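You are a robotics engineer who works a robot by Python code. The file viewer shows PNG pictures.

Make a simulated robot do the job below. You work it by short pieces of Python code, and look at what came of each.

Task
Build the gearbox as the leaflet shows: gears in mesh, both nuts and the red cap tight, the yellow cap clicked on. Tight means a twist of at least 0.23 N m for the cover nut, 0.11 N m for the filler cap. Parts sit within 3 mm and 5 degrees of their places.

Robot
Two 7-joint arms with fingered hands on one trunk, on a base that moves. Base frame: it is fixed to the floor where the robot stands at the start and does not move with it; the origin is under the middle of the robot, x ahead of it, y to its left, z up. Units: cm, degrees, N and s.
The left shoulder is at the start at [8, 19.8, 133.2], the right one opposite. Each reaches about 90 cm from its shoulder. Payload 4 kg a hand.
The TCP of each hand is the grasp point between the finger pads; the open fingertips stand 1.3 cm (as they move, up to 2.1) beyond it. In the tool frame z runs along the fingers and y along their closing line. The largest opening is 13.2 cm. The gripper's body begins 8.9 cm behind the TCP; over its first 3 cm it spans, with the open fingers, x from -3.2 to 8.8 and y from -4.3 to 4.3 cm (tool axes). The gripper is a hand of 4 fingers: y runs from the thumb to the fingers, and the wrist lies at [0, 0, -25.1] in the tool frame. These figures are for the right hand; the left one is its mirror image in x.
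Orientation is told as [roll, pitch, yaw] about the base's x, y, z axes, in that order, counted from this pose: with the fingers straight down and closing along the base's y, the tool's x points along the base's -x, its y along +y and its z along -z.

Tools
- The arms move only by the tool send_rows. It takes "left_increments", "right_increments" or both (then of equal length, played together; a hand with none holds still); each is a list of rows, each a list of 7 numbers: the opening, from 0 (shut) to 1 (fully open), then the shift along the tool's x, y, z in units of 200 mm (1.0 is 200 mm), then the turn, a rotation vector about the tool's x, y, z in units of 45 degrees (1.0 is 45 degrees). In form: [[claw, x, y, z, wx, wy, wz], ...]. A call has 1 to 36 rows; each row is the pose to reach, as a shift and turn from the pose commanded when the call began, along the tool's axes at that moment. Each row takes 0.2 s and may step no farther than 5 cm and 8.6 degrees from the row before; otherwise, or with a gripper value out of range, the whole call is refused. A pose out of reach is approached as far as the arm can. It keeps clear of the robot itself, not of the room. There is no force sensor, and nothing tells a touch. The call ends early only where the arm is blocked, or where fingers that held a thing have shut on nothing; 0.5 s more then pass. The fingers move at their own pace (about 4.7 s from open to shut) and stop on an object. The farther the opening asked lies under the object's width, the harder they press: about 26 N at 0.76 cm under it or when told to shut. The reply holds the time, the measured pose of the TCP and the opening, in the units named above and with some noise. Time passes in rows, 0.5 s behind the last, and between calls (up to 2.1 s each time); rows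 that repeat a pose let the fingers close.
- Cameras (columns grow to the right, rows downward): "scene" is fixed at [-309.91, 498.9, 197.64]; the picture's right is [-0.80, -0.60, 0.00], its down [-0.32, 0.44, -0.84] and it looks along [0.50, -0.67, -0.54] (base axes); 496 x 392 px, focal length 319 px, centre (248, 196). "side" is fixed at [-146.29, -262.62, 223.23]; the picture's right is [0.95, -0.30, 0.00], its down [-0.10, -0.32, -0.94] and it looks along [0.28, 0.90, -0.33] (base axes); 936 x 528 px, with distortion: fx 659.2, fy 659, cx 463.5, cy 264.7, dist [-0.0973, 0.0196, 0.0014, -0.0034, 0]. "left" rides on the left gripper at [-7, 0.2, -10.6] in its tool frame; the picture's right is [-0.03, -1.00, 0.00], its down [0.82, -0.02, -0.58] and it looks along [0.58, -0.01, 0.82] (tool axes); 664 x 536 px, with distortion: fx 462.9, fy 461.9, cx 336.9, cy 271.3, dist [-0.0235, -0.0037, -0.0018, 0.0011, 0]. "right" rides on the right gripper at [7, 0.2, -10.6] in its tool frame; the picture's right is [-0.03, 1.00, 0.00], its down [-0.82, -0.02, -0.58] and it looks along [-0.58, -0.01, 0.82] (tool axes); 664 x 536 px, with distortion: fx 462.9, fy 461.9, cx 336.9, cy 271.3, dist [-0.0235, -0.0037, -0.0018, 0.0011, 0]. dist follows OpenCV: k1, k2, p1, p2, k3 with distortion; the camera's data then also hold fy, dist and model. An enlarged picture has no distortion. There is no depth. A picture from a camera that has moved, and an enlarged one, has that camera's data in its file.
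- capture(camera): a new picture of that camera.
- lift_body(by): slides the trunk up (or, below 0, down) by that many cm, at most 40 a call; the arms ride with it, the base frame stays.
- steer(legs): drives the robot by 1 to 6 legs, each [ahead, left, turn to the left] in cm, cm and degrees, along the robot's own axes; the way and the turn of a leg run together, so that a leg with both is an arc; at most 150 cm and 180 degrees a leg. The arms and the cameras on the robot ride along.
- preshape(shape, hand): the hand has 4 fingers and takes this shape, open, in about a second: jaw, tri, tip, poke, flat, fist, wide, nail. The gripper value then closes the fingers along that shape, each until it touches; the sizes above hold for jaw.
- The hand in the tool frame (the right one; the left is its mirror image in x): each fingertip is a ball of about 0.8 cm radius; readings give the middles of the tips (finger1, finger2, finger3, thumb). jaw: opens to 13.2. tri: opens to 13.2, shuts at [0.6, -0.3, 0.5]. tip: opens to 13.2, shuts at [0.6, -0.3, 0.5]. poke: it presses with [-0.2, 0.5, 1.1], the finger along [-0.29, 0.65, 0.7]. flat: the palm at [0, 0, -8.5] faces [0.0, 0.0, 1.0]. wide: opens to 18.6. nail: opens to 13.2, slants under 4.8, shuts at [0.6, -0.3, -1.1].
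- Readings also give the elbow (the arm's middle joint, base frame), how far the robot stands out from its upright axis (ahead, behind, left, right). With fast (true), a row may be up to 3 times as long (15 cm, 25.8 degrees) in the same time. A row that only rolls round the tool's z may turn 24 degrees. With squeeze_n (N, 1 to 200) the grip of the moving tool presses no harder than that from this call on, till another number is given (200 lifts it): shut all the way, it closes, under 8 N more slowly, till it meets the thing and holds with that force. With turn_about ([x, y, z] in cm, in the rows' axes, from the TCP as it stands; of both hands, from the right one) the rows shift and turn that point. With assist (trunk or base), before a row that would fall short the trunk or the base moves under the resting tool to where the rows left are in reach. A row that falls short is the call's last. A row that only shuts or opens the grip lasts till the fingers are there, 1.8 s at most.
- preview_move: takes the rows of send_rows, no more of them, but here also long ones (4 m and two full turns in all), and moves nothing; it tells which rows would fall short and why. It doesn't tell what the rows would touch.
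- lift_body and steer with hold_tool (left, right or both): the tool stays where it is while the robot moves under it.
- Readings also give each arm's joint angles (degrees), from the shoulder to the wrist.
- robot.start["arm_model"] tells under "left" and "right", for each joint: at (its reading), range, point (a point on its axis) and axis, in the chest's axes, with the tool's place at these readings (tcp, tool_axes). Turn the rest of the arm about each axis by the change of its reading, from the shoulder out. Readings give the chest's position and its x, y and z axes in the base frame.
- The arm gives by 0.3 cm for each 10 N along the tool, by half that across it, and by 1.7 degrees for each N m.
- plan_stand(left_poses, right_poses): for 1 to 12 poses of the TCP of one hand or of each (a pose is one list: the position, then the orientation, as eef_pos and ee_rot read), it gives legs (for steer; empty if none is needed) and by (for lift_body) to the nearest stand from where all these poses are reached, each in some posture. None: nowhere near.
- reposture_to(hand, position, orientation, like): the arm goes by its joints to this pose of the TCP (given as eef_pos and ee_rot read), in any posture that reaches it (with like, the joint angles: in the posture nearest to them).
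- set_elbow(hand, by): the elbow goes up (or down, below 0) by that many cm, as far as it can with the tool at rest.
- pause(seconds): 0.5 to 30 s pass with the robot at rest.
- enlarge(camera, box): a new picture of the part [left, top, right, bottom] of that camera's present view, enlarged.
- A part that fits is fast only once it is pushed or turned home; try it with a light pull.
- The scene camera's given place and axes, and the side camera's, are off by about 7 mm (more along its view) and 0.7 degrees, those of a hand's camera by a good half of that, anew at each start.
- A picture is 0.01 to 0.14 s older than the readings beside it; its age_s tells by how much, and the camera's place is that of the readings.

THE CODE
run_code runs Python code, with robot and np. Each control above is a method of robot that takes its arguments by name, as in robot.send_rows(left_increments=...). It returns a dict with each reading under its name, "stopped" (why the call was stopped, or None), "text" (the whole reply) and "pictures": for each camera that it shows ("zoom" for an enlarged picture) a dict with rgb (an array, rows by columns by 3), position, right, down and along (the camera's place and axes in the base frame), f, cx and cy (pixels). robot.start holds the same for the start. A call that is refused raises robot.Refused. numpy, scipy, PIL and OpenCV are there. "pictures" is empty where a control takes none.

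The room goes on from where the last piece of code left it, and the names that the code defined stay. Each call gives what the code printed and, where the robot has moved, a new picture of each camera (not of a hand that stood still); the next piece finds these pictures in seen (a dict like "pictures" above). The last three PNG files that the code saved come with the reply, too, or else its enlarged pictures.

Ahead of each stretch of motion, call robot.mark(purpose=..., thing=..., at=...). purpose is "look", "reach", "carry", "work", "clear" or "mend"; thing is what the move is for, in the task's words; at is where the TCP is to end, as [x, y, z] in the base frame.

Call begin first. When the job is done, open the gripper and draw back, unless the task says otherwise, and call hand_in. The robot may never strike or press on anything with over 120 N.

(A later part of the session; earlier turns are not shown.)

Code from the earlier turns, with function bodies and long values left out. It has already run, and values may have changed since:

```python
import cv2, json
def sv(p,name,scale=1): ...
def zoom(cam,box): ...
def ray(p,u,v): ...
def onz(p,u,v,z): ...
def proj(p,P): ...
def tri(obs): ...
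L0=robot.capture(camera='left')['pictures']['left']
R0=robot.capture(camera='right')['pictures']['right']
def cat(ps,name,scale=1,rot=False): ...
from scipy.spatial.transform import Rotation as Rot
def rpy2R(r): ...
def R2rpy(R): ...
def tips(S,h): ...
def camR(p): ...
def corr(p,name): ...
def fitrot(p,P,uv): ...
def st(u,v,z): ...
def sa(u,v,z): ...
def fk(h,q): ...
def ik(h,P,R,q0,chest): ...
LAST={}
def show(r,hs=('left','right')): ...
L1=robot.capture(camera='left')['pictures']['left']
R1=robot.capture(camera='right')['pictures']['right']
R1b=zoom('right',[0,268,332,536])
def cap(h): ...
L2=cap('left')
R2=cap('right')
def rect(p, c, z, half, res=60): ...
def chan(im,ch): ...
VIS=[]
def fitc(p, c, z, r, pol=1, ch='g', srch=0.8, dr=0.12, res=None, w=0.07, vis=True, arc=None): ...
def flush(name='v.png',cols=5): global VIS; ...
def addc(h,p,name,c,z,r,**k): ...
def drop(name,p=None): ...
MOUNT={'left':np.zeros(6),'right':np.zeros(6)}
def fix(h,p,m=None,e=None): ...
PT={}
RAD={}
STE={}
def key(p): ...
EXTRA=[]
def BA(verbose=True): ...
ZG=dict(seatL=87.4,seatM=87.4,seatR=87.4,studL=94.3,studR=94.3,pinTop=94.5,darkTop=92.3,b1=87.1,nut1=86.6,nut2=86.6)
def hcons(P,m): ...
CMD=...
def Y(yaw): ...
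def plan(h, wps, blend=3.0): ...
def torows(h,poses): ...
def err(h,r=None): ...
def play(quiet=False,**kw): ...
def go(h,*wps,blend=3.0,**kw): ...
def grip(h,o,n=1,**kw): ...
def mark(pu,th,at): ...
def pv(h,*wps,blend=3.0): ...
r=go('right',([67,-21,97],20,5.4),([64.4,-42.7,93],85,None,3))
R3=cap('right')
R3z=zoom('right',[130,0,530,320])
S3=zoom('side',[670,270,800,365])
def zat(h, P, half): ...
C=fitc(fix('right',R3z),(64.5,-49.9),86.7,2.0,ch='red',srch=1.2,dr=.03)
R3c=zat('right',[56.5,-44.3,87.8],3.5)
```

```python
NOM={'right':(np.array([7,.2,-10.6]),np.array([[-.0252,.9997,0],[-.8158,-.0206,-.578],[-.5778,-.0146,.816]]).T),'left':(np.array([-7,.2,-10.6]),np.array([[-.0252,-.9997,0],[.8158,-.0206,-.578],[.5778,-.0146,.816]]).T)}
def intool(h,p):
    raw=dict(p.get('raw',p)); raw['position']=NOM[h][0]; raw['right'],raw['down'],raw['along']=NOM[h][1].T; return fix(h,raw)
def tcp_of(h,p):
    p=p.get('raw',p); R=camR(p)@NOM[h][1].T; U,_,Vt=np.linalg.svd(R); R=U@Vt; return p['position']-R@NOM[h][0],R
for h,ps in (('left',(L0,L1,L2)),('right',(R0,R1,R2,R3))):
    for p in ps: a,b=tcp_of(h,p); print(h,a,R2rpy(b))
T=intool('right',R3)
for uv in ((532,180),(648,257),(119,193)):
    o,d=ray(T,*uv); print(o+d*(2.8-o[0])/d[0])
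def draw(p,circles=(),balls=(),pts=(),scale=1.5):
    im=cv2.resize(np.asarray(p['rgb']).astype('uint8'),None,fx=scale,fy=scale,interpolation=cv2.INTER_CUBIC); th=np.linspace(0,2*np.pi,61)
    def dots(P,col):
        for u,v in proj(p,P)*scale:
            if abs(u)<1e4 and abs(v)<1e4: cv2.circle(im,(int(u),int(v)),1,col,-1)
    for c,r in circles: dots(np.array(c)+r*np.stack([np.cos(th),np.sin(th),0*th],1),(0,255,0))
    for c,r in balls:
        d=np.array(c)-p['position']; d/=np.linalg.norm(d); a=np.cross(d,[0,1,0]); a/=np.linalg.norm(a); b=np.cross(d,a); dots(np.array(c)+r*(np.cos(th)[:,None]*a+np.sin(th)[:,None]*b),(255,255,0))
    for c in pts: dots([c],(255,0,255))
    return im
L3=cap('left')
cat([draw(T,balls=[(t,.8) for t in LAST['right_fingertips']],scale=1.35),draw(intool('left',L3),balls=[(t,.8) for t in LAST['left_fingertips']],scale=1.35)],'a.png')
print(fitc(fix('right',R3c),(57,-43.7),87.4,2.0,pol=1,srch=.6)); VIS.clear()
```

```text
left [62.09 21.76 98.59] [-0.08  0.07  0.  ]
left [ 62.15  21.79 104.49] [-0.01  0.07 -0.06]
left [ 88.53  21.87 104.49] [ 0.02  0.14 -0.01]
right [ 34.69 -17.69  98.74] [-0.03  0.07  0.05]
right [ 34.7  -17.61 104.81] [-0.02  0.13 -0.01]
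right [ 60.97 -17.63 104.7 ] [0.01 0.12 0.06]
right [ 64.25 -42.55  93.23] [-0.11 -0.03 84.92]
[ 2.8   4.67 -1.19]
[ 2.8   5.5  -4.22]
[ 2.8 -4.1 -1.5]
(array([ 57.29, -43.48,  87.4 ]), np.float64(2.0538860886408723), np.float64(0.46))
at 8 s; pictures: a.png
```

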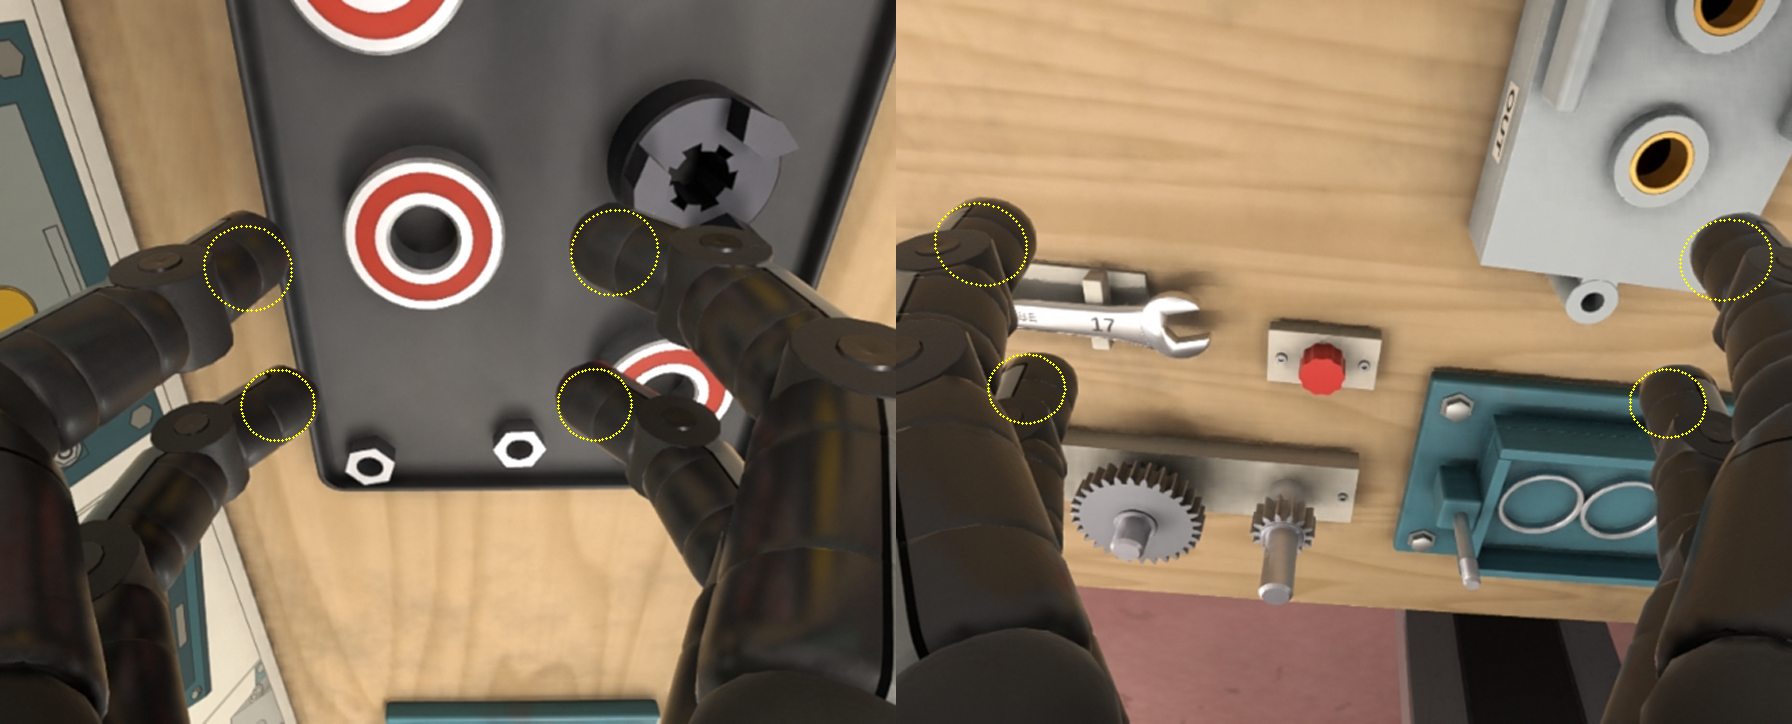

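```python
def sync(h,g=0.7,p=None):
    p=p or cap(h); a,R=tcp_of(h,p); m=(a+np.array(LAST[h+'_eef_pos']))/2; e=m-CMD[h][0]; CMD[h][0]=CMD[h][0]+g*e; print('sync',e)
def meas(h):
    a,R=tcp_of(h,cap(h)); m=(a+np.array(LAST[h+'_eef_pos']))/2
    w=(np.degrees(Rot.from_matrix(R@CMD[h][1].T).as_rotvec())+err(h)[1])/2; print('dev',m-CMD[h][0],w); return m-CMD[h][0],w
sync('right',0.9)
b=PT['b2']
go('right',([b[0],b[1],89.5],100,4.6,2.0),([b[0],b[1],86.85],None,None,1.2))
R4=fix('right',cap('right')); meas('right')
C=addc('right',zat('right',b,3.5),'b2',b,86.7,2.0,ch='red',dr=.03)
P_,R_=tcp_of('right',R4); print('in tool',R_.T@(C-P_)); flush()
```

```text
sync [-0.18  0.17  0.2 ]
t=9.4 n=6 right at [64.66, -42.12, 86.86] [-0.3, -0.1, 100.2] err [-0.1   0.05  0.01] [ 0.15 -0.28  0.2 ] w 4.44 q [36.6, -25.6, 69.7, 48.9, 142.9, 113.5, -84.1]
dev [-0.08  0.02  0.08] [ 0.13 -0.2   0.21]
b2 [ 64.6  -42.23  86.7 ] 1.983 1.0
in tool [0.03 0.1  0.29]
at 9 s; pictures: scene, right, side, v.png
```

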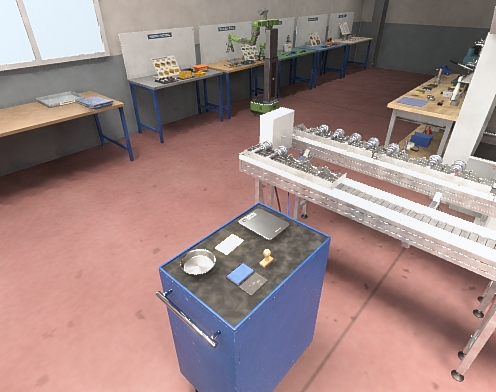

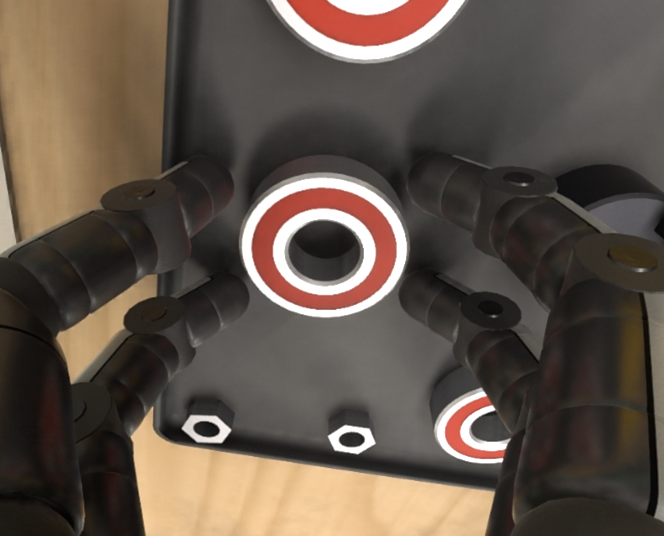

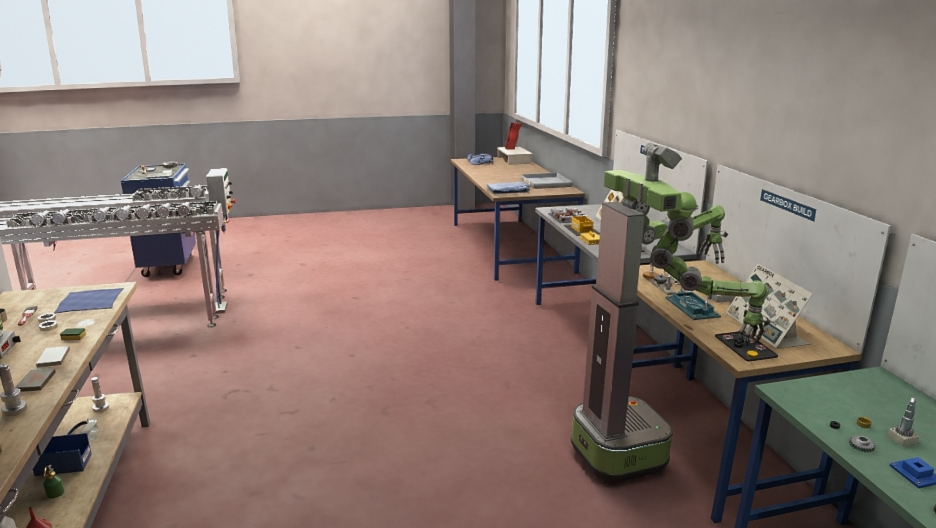

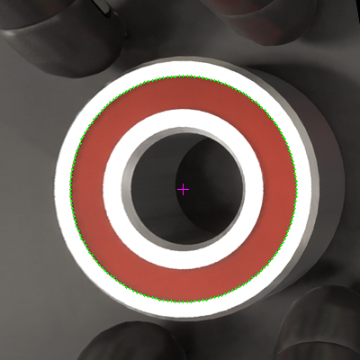

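```python
for n in ('nut1','nut2'): addc('right',zat('right',PT[n],3),n,PT[n],PT[n][2],0.53,pol=-1,srch=.6)
addc('right',zat('right',PT['b1'],3.5),'b1',PT['b1'],86.7,2.0,ch='red',srch=.6,dr=.03)
BA(); VIS.clear()
r=grip('right',2.6,2,squeeze_n=16)
def held(h,ztool,r,half=3.5,off=(0,0),**k):
    p=cap(h); P_,R_=tcp_of(h,p); c=P_+R_@np.array([off[0],off[1],ztool]); z=zat(h,c,half)
    C,rr,q=fitc(z,c,c[2],r,**k); C2=z['position']+(C-z['position'])*r/rr
    print('in tool (by z)',R_.T@(C-P_),'r',round(rr,3),q,'(by size)',R_.T@(C2-P_)); return R_.T@(C-P_),R_.T@(C2-P_)
held('right',0.29,RAD['b2'],ch='red',dr=.05); flush()
```

```text
nut1 [ 62.2  -33.23  86.11] 0.527 1.0
nut2 [ 67.97 -32.92  86.11] 0.527 1.0
b1 [ 57.1  -35.65  86.7 ] 1.995 0.48
mount L [ 0.01  0.06 -0.32 -0.23  0.02  0.04] [0.35 0.2  0.25 0.17 0.24 0.21]
mount R [ 0.34 -0.1   0.17  0.39  0.13 -0.41] [0.12 0.18 0.24 0.15 0.17 0.16]
  b1 [ 57.23 -35.65  86.69] r 1.995 res [0.01 0.01 0.01 0.   0.01]
  b2 [ 64.73 -42.24  86.69] r 1.988 res [0. 0. 0.]
  darkTop [65.08 34.47 92.16] r 0.781 res [0. 0.]
  nut1 [ 62.33 -33.24  86.1 ] r 0.528 res [0.   0.01 0.   0.01 0.  ]
  nut2 [ 68.12 -32.92  86.1 ] r 0.528 res [0.01 0.   0.01 0.01 0.01]
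  pinTop [64.32 25.5  94.44] r 0.78 res [0.01 0.   0.  ]
  seatL [64.92  8.87 87.81] r 2.738 res [0.01 0.02 0.02]
  seatM [64.43  3.36 87.81] r 2.728 res [0.03 0.02]
  seatR [63.92 -2.29 87.81] r 2.763 res [0.02 0.02 0.02]
  studL [65.41 14.43 94.28] r 0.399 res [0.01 0.01 0.  ]
  studR [63.29 -9.39 94.28] r 0.412 res [0.02 0.02]
t=10.8 n=2 right at [64.79, -42.23, 86.69] [-0.2, -0.1, 100.2] err [ 0.03 -0.06 -0.16] [ 0.13 -0.18  0.2 ] w 3.02 q [36.6, -25.7, 69.6, 48.9, 143.0, 113.4, -84.1]
tips [[1.81, 2.23, 0.39], [-1.88, 2.1, 0.39], [-1.81, -2.14, 0.45], [1.91, -2.09, 0.36]]
in tool (by z) [ 0.05 -0.04  0.29] r 2.019 1.0 (by size) [ 0.15 -0.03  0.13]
at 11 s; pictures: scene, right, side, v.png
```

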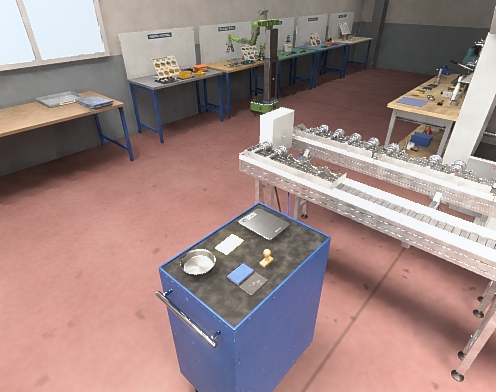

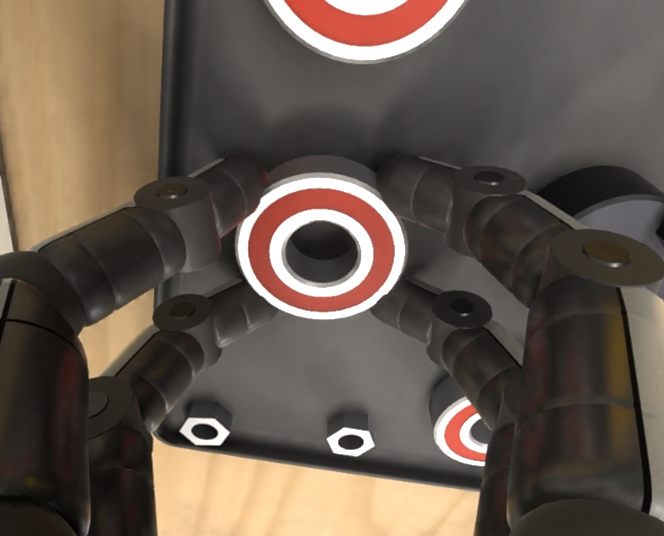

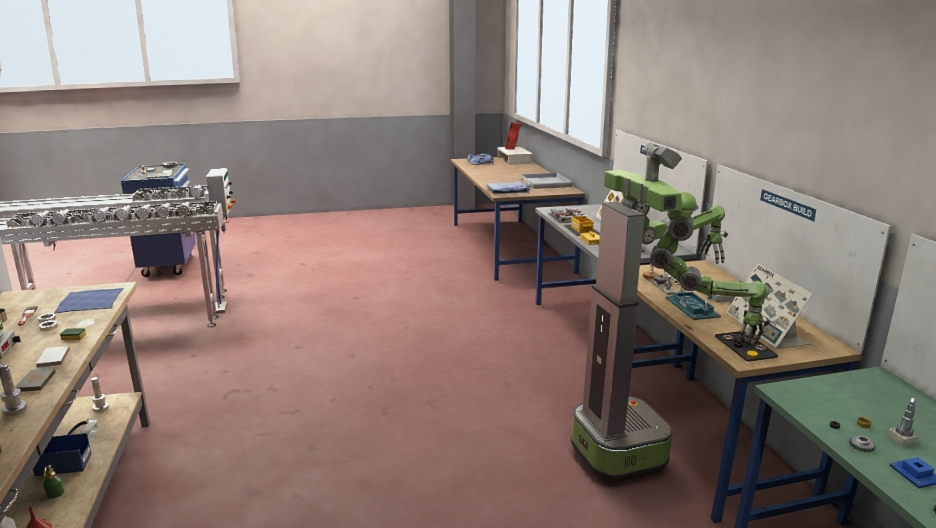

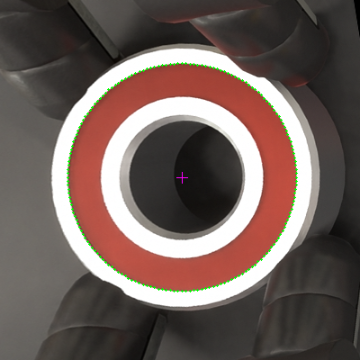

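```python
def gop(h,*wps,blend=3.0,**kw):
    pl=plan(h,wps,blend); t=robot.preview_move(**{h+'_increments':torows(h,pl[:36])})['text'].split('\n')[0]
    if 'every row' not in t: raise Exception(t)
    return play(**{h:pl},**kw)
s=PT['seatL']
mark('carry','bearing',[s[0],s[1],88.8])
gop('right',([64.8,-42.2,90.5],None,None,2),([67,-28,96],90),([67,-15,98],85),([65.5,2,97.5],85),([s[0],s[1],92.5],85,None,3))
meas('right')
held('right',0.13,RAD['b2'],ch='red',dr=.05)
for n in ('seatL','seatM'): addc('right',zat('right',PT[n],4),n,PT[n],87.81,2.74,ch='r',srch=.6,dr=.03)
flush(); sv(zat('left',[64.9,8.9,90],6),'a.png')
```

```text
STOPPED time_s: 13.0
left_eef_pos: [88.29, 21.68, 104.76]
left_ee_rot: [0.0, 0.0, -0.1]
left_width: 13.2
left_shape: jaw
left_fingertips: [[-1.81, 7.38, 0.5], [1.81, 7.47, 0.5], [1.84, -7.46, 0.46], [-1.84, -7.46, 0.47]]
left_joint angles: [2.1, 22.9, 62.0, 20.9, 49.8, -134.2, 137.7]
left_elbow: [57.63, 20.72, 125.01]
right_eef_pos: [66.65, -29.95, 95.11]
right_ee_rot: [-0.1, 0.4, 91.4]
right_width: 3.02
right_shape: jaw
right_fingertips: [[1.81, 2.23, 0.39], [-1.88, 2.1, 0.39], [-1.81, -2.14, 0.45], [1.91, -2.09, 0.36]]
right_joint angles: [17.1, -39.6, 82.4, 62.9, 130.3, 133.3, -67.9]
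right_elbow: [37.25, -20.6, 115.53]
right joints allow a turn about the tool's z of: [260.0, -20.0]
trunk travel left (down, up): [-79.4, 4.6]
robot x, y, heading: [26.51, -0.18, -0.1]
stands out: [71.7, 27.5, 30.0, 39.3]
chest position: [26.5, -0.05, 138.35]
chest axes: [[1.0, 0.0, -0.0026], [0.0, 1.0, 0.0009], [0.0026, -0.0009, 1.0]]
stopped in row 8 (right hand): the arm was blocked (arm near the robot's body); the commanded pose is now the measured one
t=13.0 n=17 right at [66.65, -29.95, 95.11] [-0.1, 0.4, 91.4] err [  1.73 -38.82   2.61] [-0.4  -0.09  6.4 ] w 3.02 q [17.1, -39.6, 82.4, 62.9, 130.3, 133.3, -67.9]
dev [  1.81 -38.81   2.61] [-0.47 -0.04  6.49]
in tool (by z) [ 0.15 -0.03  0.13] r 1.979 1.0 (by size) [ 0.12 -0.03  0.18]
seatL [65.5   8.99 87.81] 2.658 0.0
seatM [64.15  3.09 87.81] 3.095 0.07
at 13 s; pictures: scene, right, side, v.png, a.png
```

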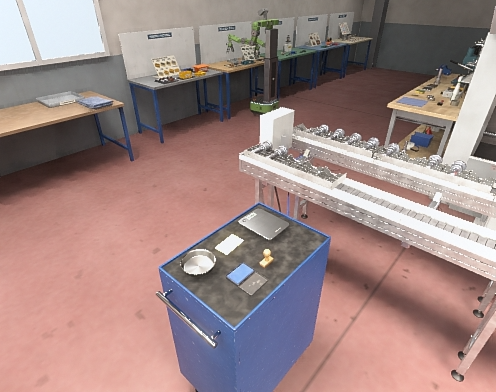

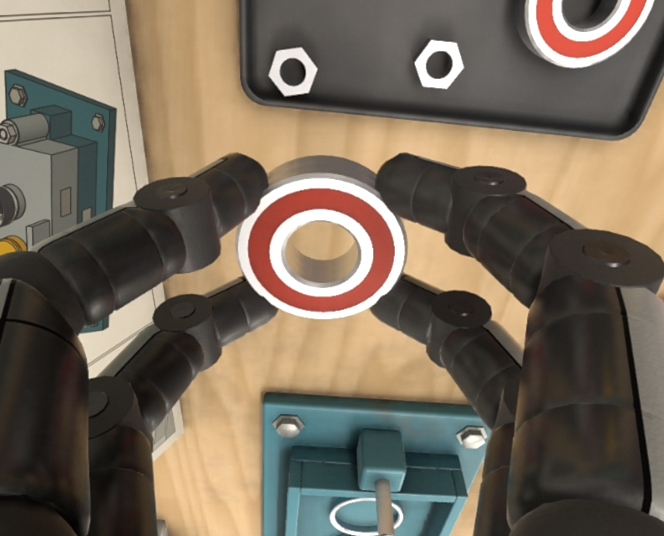

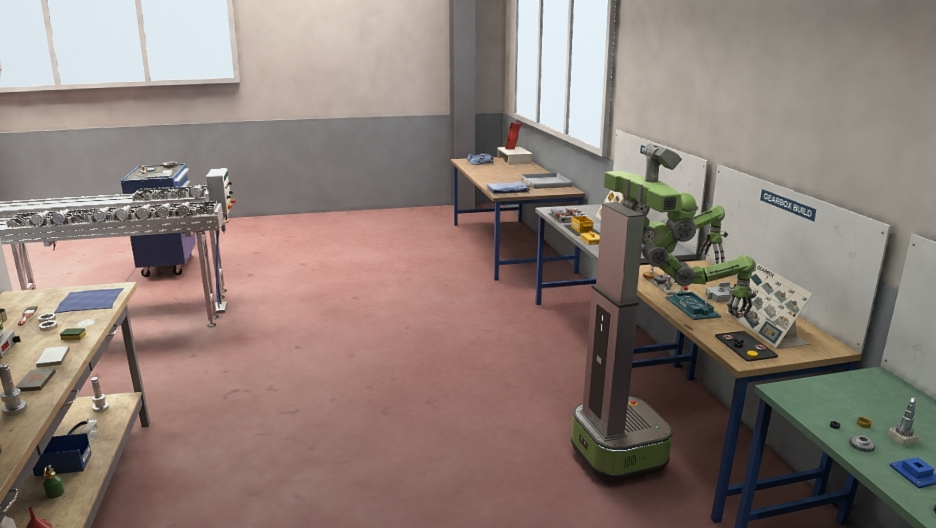

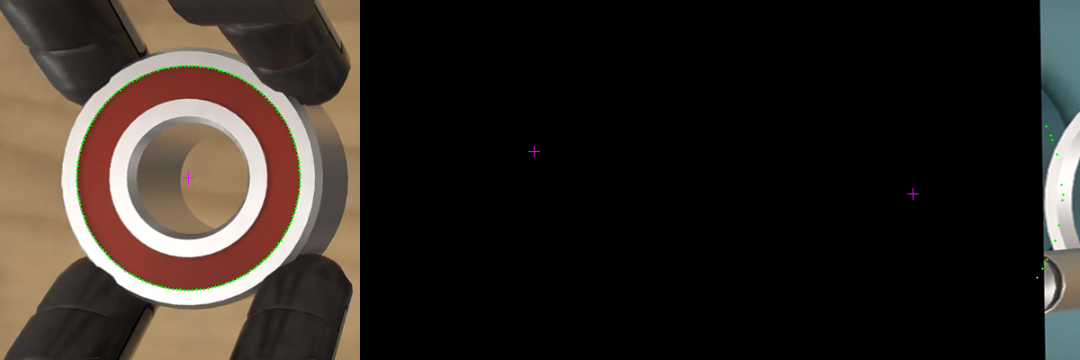

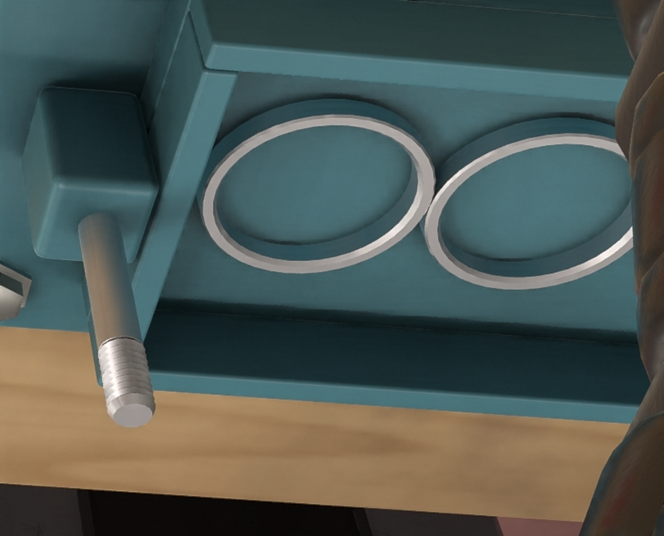

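```python
p=cap('right'); drop('seatL',p); drop('seatM',p)
def resync(h):
    a,R=tcp_of(h,cap(h)); CMD[h]=[(a+np.array(LAST[h+'_eef_pos']))/2,Rot.from_matrix([R,rpy2R(LAST[h+'_ee_rot'])]).mean().as_matrix()]
_play=play
def play(**kw):
    r=_play(**kw)
    if r['stopped']:
        for h in ('left','right'):
            if h in kw: resync(h)
        raise Exception('stopped: '+str(r['stopped']))
    return r
resync('right')
for n in ('nut1','nut2'): addc('right',zat('right',PT[n],3),n,PT[n],PT[n][2],0.53,pol=-1,srch=.6)
addc('right',zat('right',PT['b1'],3.5),'b1',PT['b1'],86.7,2.0,ch='red',srch=.6,dr=.03)
addc('right',zat('right',PT['seatR'],4),'seatR',PT['seatR'],87.81,2.76,ch='r',srch=.6,dr=.03)
NUTV=zat('right',[65.2,-33.1,86.1],4)
BA(); flush()
mark('carry','bearing',[s[0],s[1],88.8])
r=robot.set_elbow(hand='right',by=-6); show(r); print(r['right_elbow'],r['text'][-300:]); meas('right')
pv('right',([67,-15,98],85),([65.5,2,97.5],85),([s[0],s[1],92.5],85,None,3))
```

```text
nut1 [ 62.48 -33.33  86.1 ] 0.524 1.0
nut2 [ 68.22 -33.01  86.1 ] 0.526 0.84
b1 [ 57.43 -35.75  86.7 ] 1.974 0.49
seatR [64.   -2.35 87.81] 2.717 0.77
mount L [ 0.01  0.04 -0.34 -0.23  0.04  0.05] [0.35 0.19 0.25 0.17 0.24 0.21]
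mount R [ 0.38 -0.03  0.23  0.47  0.12 -0.3 ] [0.11 0.17 0.23 0.12 0.16 0.15]
  b1 [ 57.25 -35.61  86.66] r 1.994 res [0.01 0.01 0.   0.01 0.01 0.02]
  b2 [ 64.73 -42.19  86.65] r 1.989 res [0. 0. 0.]
  darkTop [65.1  34.46 92.16] r 0.781 res [0. 0.]
  nut1 [ 62.35 -33.2   86.06] r 0.528 res [0.   0.   0.01 0.01 0.   0.01]
  nut2 [ 68.12 -32.89  86.06] r 0.529 res [0.01 0.   0.   0.01 0.01 0.01]
  pinTop [64.35 25.49 94.44] r 0.78 res [0.01 0.   0.  ]
  seatL [64.95  8.86 87.83] r 2.736 res [0.01 0.02 0.02]
  seatM [64.46  3.35 87.83] r 2.726 res [0.03 0.02]
  seatR [63.96 -2.3  87.83] r 2.748 res [0.02 0.02 0.02 0.01]
  studL [65.44 14.42 94.28] r 0.399 res [0.01 0.01 0.01]
  studR [63.33 -9.39 94.28] r 0.412 res [0.02 0.02]
t 14.3 stopped None
left [88.27, 21.74, 104.75] [0.0, 0.0, -0.1] w 13.2 q [2.1, 23.1, 63.1, 19.5, 49.7, -134.0, 137.6]
right [66.65, -29.96, 95.07] [-0.1, 0.5, 91.4] w 3.02 q [17.2, -39.0, 81.5, 64.0, 129.3, 134.7, -69.0]
[37.34, -20.91, 115.08] .0, 129.3, 134.7, -69.0]
right_elbow: [37.34, -20.91, 115.08]
trunk travel left (down, up): [-79.4, 4.6]
robot x, y, heading: [26.51, -0.18, -0.1]
stands out: [71.6, 27.5, 30.1, 39.3]
chest position: [26.44, -0.04, 138.03]
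chest axes: [[1.0, 0.0, -0.0024], [0.0, 1.0, 0.0002], [0.0024, -0.0002, 1.0]]
dev [ 0.   -0.01 -0.04] [-0.08 -0.    0.  ]
12 every row is in reach
at 14 s; pictures: scene, side, v.png
```

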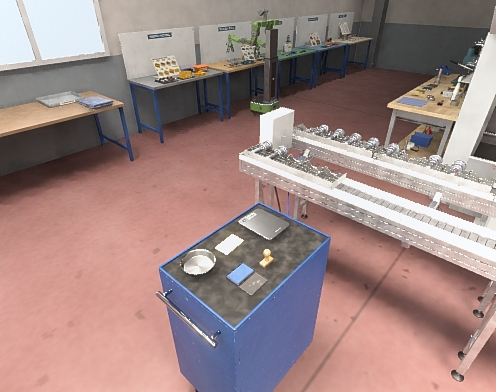

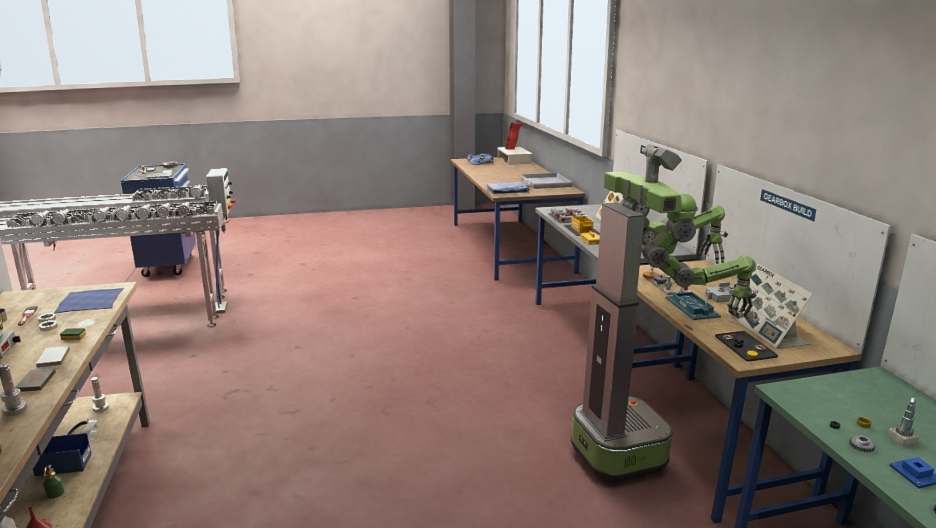

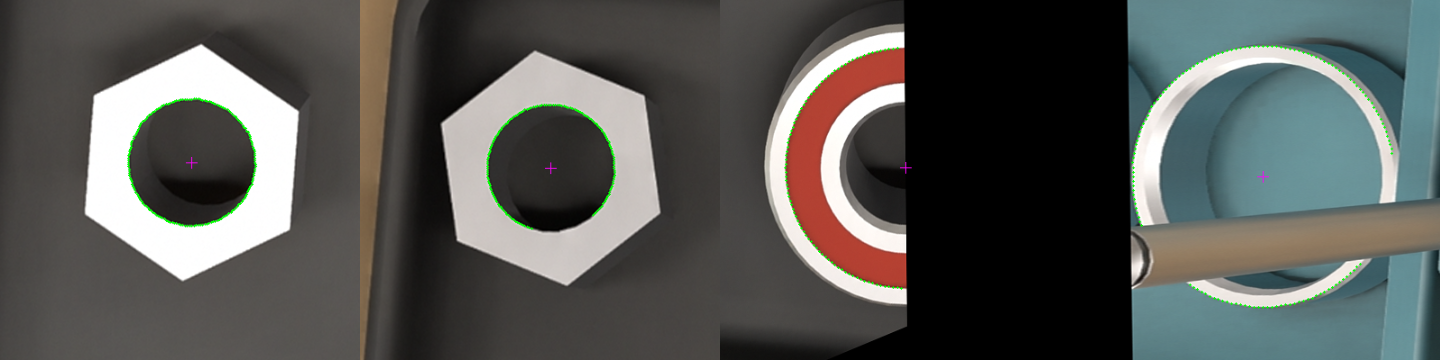

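```python
print(r['text'])
sv(zoom('side',[590,150,770,330]),'a.png',1.5); sv(zoom('scene',[225,15,300,75]),'b.png',2)
```

```text
time_s: 14.3
left_eef_pos: [88.27, 21.74, 104.75]
left_ee_rot: [0.0, 0.0, -0.1]
left_width: 13.2
left_shape: jaw
left_fingertips: [[-1.81, 7.38, 0.5], [1.81, 7.47, 0.5], [1.84, -7.46, 0.46], [-1.84, -7.46, 0.47]]
left_joint angles: [2.1, 23.1, 63.1, 19.5, 49.7, -134.0, 137.6]
left_elbow: [57.65, 20.56, 125.26]
right_eef_pos: [66.65, -29.96, 95.07]
right_ee_rot: [-0.1, 0.5, 91.4]
right_width: 3.02
right_shape: jaw
right_fingertips: [[1.81, 2.23, 0.39], [-1.88, 2.1, 0.39], [-1.81, -2.14, 0.45], [1.91, -2.09, 0.36]]
right_joint angles: [17.2, -39.0, 81.5, 64.0, 129.3, 134.7, -69.0]
right_elbow: [37.34, -20.91, 115.08]
trunk travel left (down, up): [-79.4, 4.6]
robot x, y, heading: [26.51, -0.18, -0.1]
stands out: [71.6, 27.5, 30.1, 39.3]
chest position: [26.44, -0.04, 138.03]
chest axes: [[1.0, 0.0, -0.0024], [0.0, 1.0, 0.0002], [0.0024, -0.0002, 1.0]]
at 14 s; pictures: a.png, b.png
```

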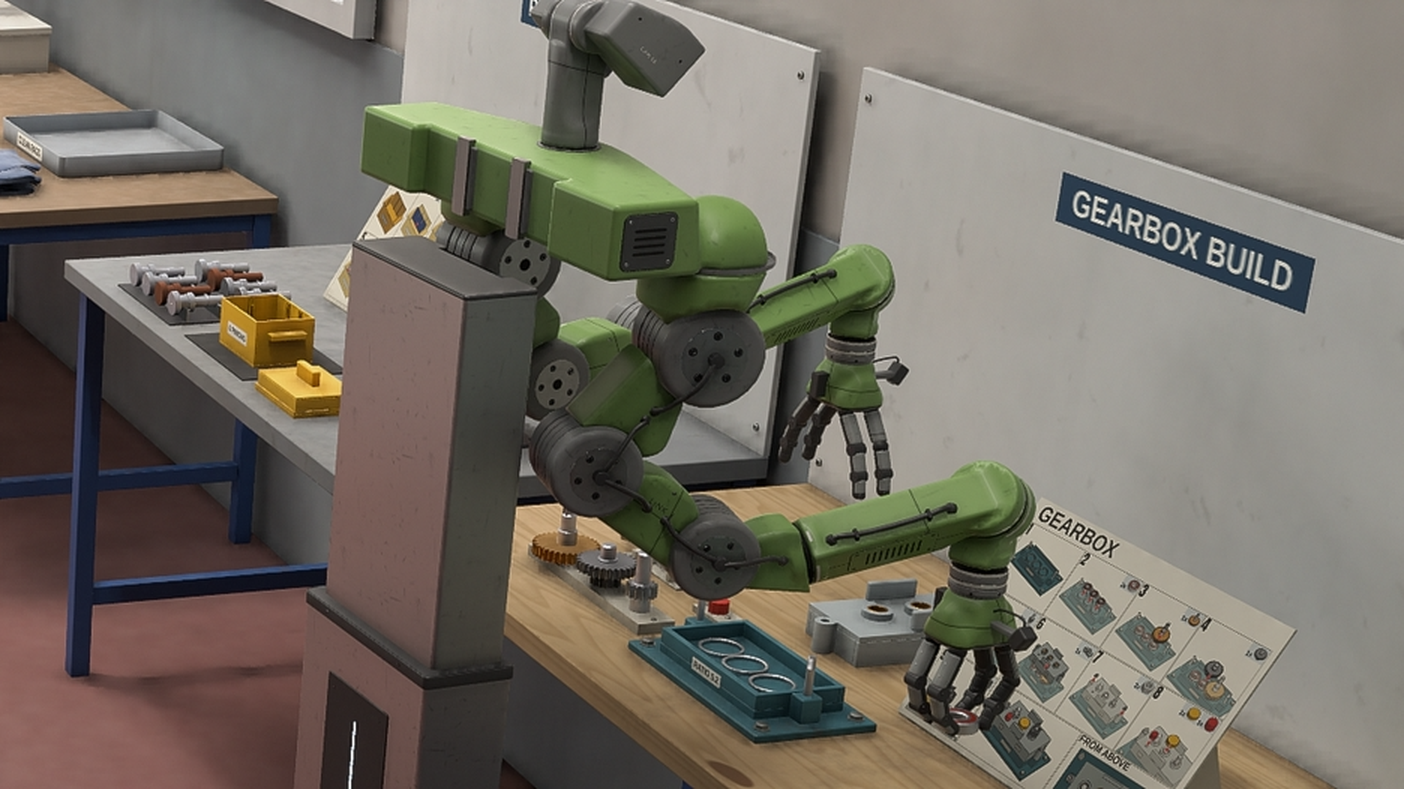

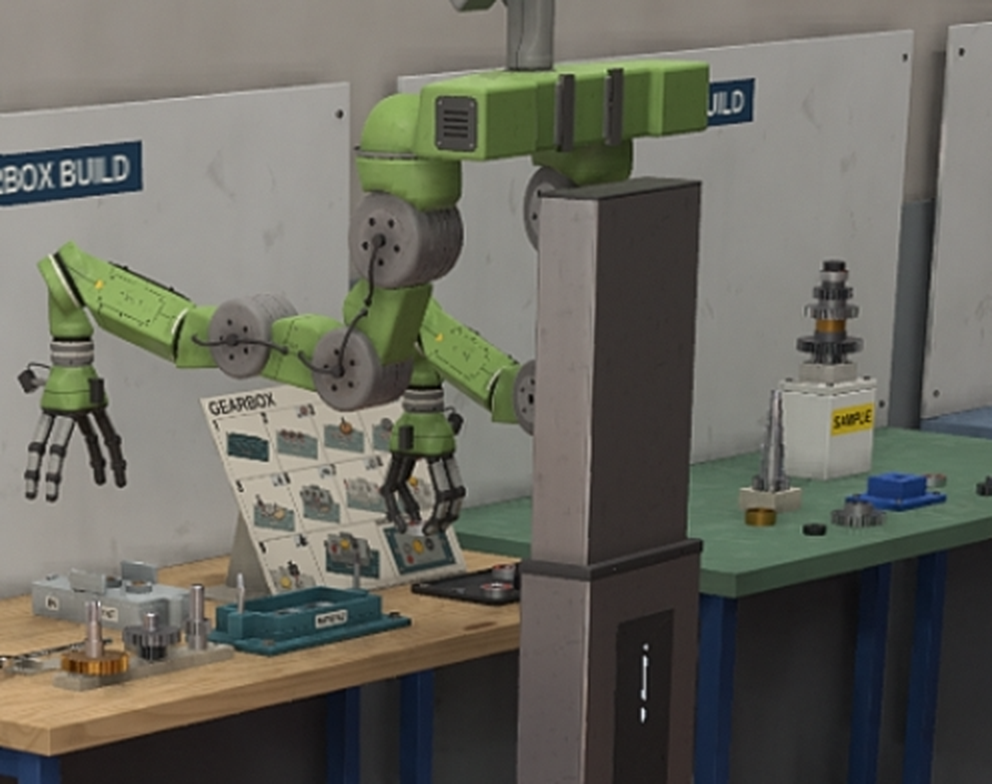

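```python
mark('mend','bearing',CMD['right'][0])
r=robot.steer(legs=[[-9,0,0]],hold_tool='right'); show(r); print(r['robot x, y, heading'],r['chest position'])
meas('right'); resync('right'); resync('left'); print(R2rpy(CMD['right'][1]),R2rpy(CMD['left'][1]))
for n in ('seatL','seatM'): addc('left',zat('left',PT[n],4),n,PT[n],87.82,2.74,ch='r',srch=.6,dr=.03)
for n in ('pinTop','darkTop','studL'): addc('left',zat('left',PT[n],2),n,PT[n],PT[n][2],RAD[n],pol=0,srch=.3,dr=.03)
flush()
```

```text
t 17.4 stopped None
left [79.45, 21.78, 104.61] [0.0, 0.0, 0.0] w 13.2 q [2.1, 23.0, 63.3, 19.5, 49.7, -134.0, 137.6]
right [66.95, -29.85, 95.02] [-0.1, 0.4, 91.5] w 3.07 q [13.6, -14.0, 71.4, 48.0, 130.7, 132.7, -64.1]
[17.54, -0.13, 0.0] [17.77, 0.04, 137.99]
dev [ 0.24  0.07 -0.03] [-0.04 -0.03  0.05]
[-0.08  0.51 91.54] [0.02 0.03 0.01]
seatL [64.85  8.8  87.82] 2.732 0.99
seatM [64.46  3.22 87.82] 2.82 0.41
pinTop [64.29 25.44 94.44] 0.782 0.61
darkTop [65.05 34.41 92.16] 0.783 0.99
studL [65.38 14.36 94.28] 0.401 0.78
at 17 s; pictures: scene, left, side, v.png
```

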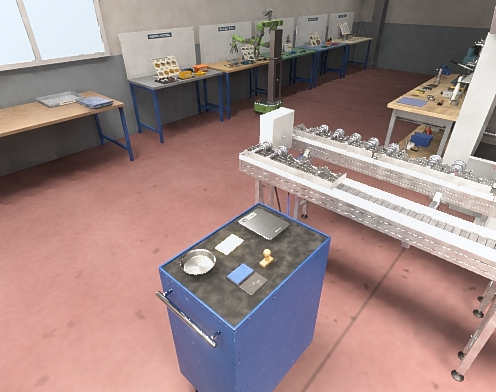

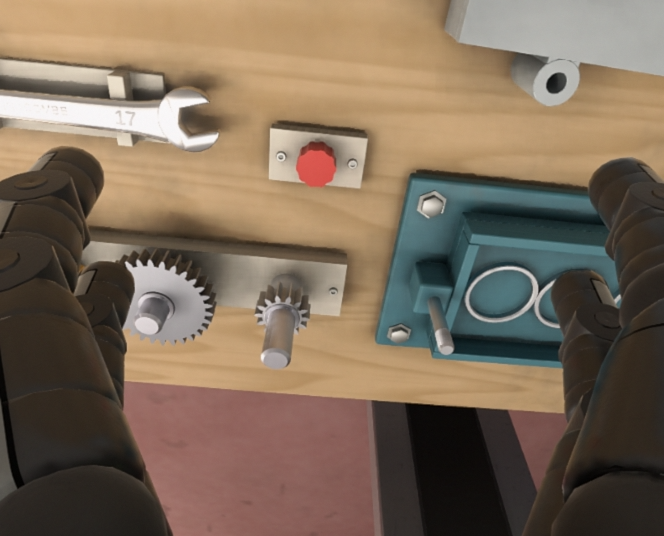

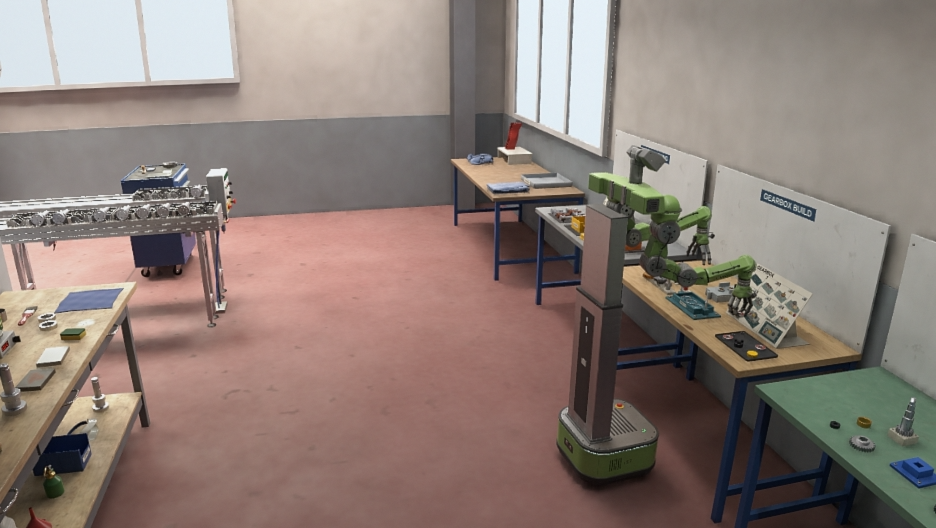

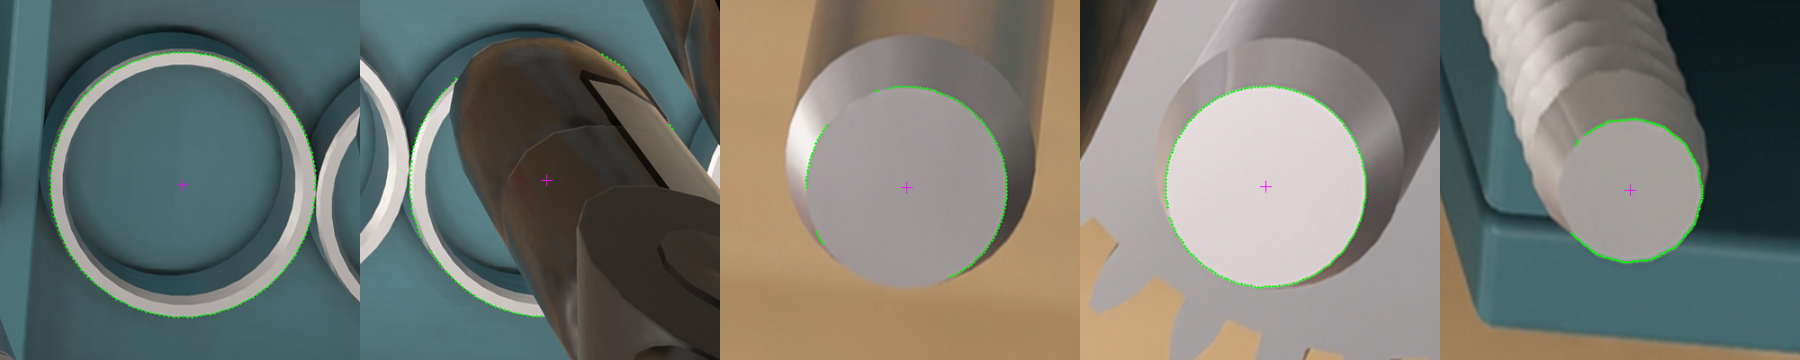

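```python
drop('seatM',cap('left'))
L4red=zat('left',[73,21,88],3); L4cov=zat('left',[81,10,88],4)
s=PT['seatL']
mark('carry','bearing',[s[0],s[1],88.8])
gop('right',([66,-15,98.2],85),([65,1,97.5],85),([s[0],s[1]+.1,92.5],85,None,3))
meas('right')
held('right',0.15,RAD['b2'],ch='red',dr=.05)
for n in ('seatL','seatM'): addc('right',zat('right',PT[n],4),n,PT[n],87.81,2.74,ch='r',srch=.6,dr=.03)
flush(); sv(zat('left',[64.9,8.9,90],6),'a.png')
```

```text
t=21.1 n=12 right at [64.78, 8.7, 92.34] [0.3, -0.1, 85.1] err [-0.17 -0.26 -0.16] [0.13 0.29 0.1 ] w 2.99 q [-35.9, 7.7, 45.0, 50.6, 133.2, 129.9, -6.2]
dev [-0.15 -0.31 -0.1 ] [0.05 0.23 0.15]
in tool (by z) [0.07 0.01 0.15] r 1.98 1.0 (by size) [0.03 0.01 0.2 ]
seatL [64.96  8.99 87.81] 2.648 0.32
seatM [64.47  3.61 87.81] 2.716 0.58
at 21 s; pictures: scene, right, side, v.png, a.png
```

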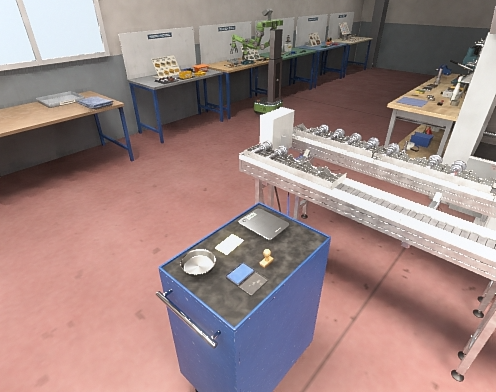

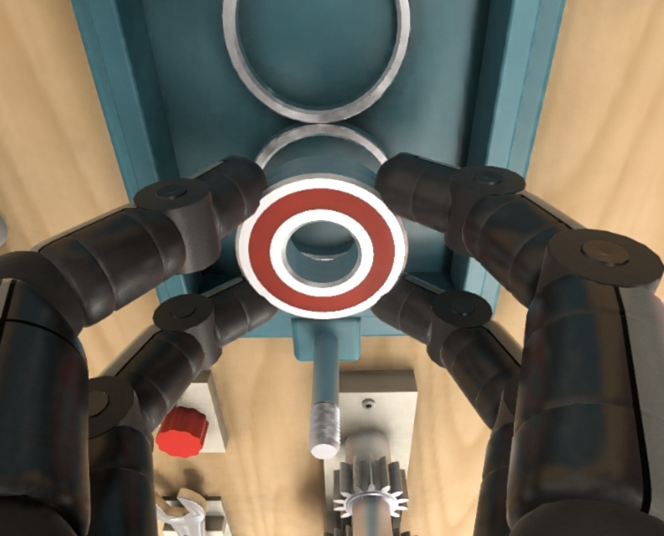

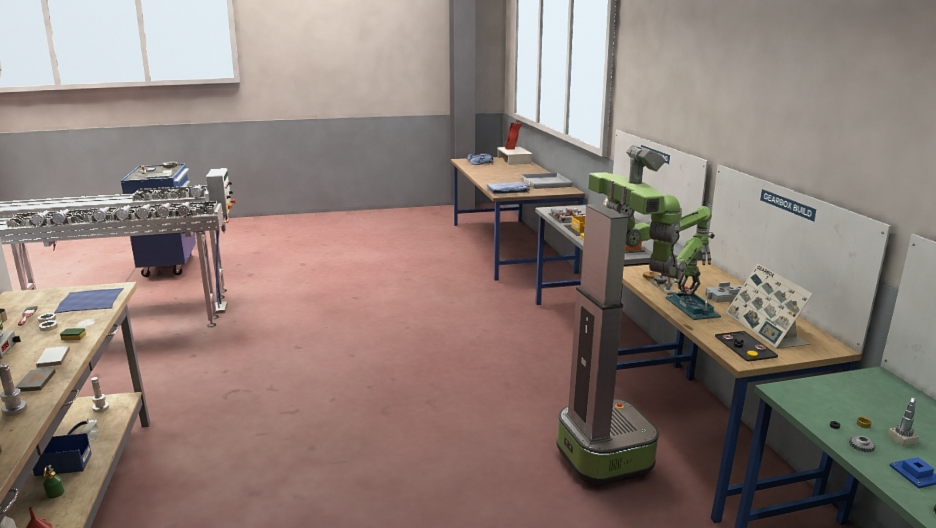

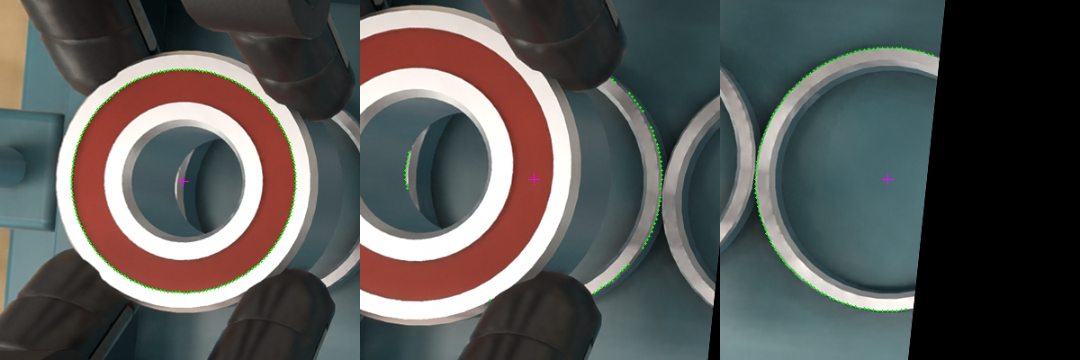

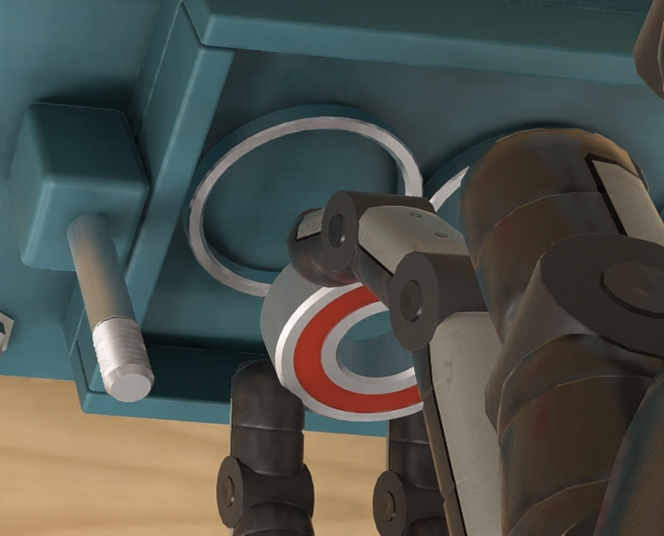

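```python
p=cap('right'); drop('seatL',p)
addc('right',zat('right',PT['studL'],2),'studL',PT['studL'],PT['studL'][2],0.4,pol=0,srch=.5,dr=.03)
P_,R_=tcp_of('right',p); hb=P_+R_@np.array([.07,0,.15]); ZG['hb']=hb[2]
addc('right',zat('right',hb,3.5),'hb',hb,hb[2],1.99,ch='red',dr=.03)
addc('left',zat('left',hb,3.5),'hb',hb,hb[2],1.99,ch='red',dr=.02,srch=.5)
addc('left',zat('left',PT['seatL'],4),'seatL',PT['seatL'],87.82,2.74,ch='r',srch=.4,dr=.02)
for n in ('pinTop','darkTop','studL'): addc('left',zat('left',PT[n],2),n,PT[n],PT[n][2],RAD[n],pol=0,srch=.3,dr=.03)
BA(); flush(cols=4); print(STE[key(p)],P_)
q=fix('right',p,e=STE[key(p)])
# walls
for z in (89.3,89.6): print(z,onz(q,98,0,z),onz(q,73,0,z),onz(q,510,0,z),onz(q,538,0,z))
```

```text
studL [65.42 14.54 94.28] 0.397 0.83
hb [64.8   8.54 92.32] 1.98 1.0
hb [64.64  8.31 92.32] 2.021 0.52
seatL [64.79  8.88 87.82] 2.762 0.48
pinTop [64.17 25.49 94.44] 0.783 0.58
darkTop [64.93 34.48 92.16] 0.783 0.98
studL [65.25 14.4  94.28] 0.4 0.73
mount L [-0.15  0.03 -0.29 -0.2  -0.02  0.02] [0.16 0.17 0.23 0.15 0.2  0.18]
mount R [ 0.39 -0.02  0.19  0.49  0.11 -0.3 ] [0.08 0.16 0.22 0.12 0.13 0.11]
  b1 [ 57.24 -35.63  86.67] r 1.996 res [0.   0.01 0.   0.01 0.01 0.02]
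  b2 [ 64.72 -42.21  86.67] r 1.991 res [0. 0. 0.]
  darkTop [65.1  34.61 92.18] r 0.78 res [0.   0.   0.   0.01]
  hb [64.81  8.55 92.31] r 2.003 res [0. 0.]
  nut1 [ 62.34 -33.22  86.08] r 0.529 res [0.   0.   0.01 0.01 0.   0.01]
  nut2 [ 68.12 -32.91  86.07] r 0.529 res [0.01 0.   0.   0.01 0.01 0.01]
  pinTop [64.35 25.65 94.45] r 0.779 res [0.01 0.01 0.   0.   0.01]
  seatL [64.95  9.09 87.84] r 2.734 res [0.01 0.03 0.01 0.02 0.02]
  seatM [64.47  3.59 87.83] r 2.722 res [0.03 0.03 0.  ]
  seatR [63.95 -2.29 87.83] r 2.751 res [0.02 0.01 0.02 0.01]
  studL [65.43 14.61 94.27] r 0.399 res [0.01 0.01 0.01 0.01 0.   0.01]
  studR [63.33 -9.38 94.28] r 0.413 res [0.01 0.02]
[ 0.   -0.01  0.02  0.   -0.   -0.  ] [64.82  8.61 92.47]
89.3 [69.9  2.1 89.3] [70.55  2.02 89.3 ] [59.37  3.22 89.3 ] [58.65  3.29 89.3 ]
89.6 [69.77  2.09 89.6 ] [70.4   2.01 89.6 ] [59.47  3.19 89.6 ] [58.76  3.26 89.6 ]
at 21 s; pictures: v.png
```

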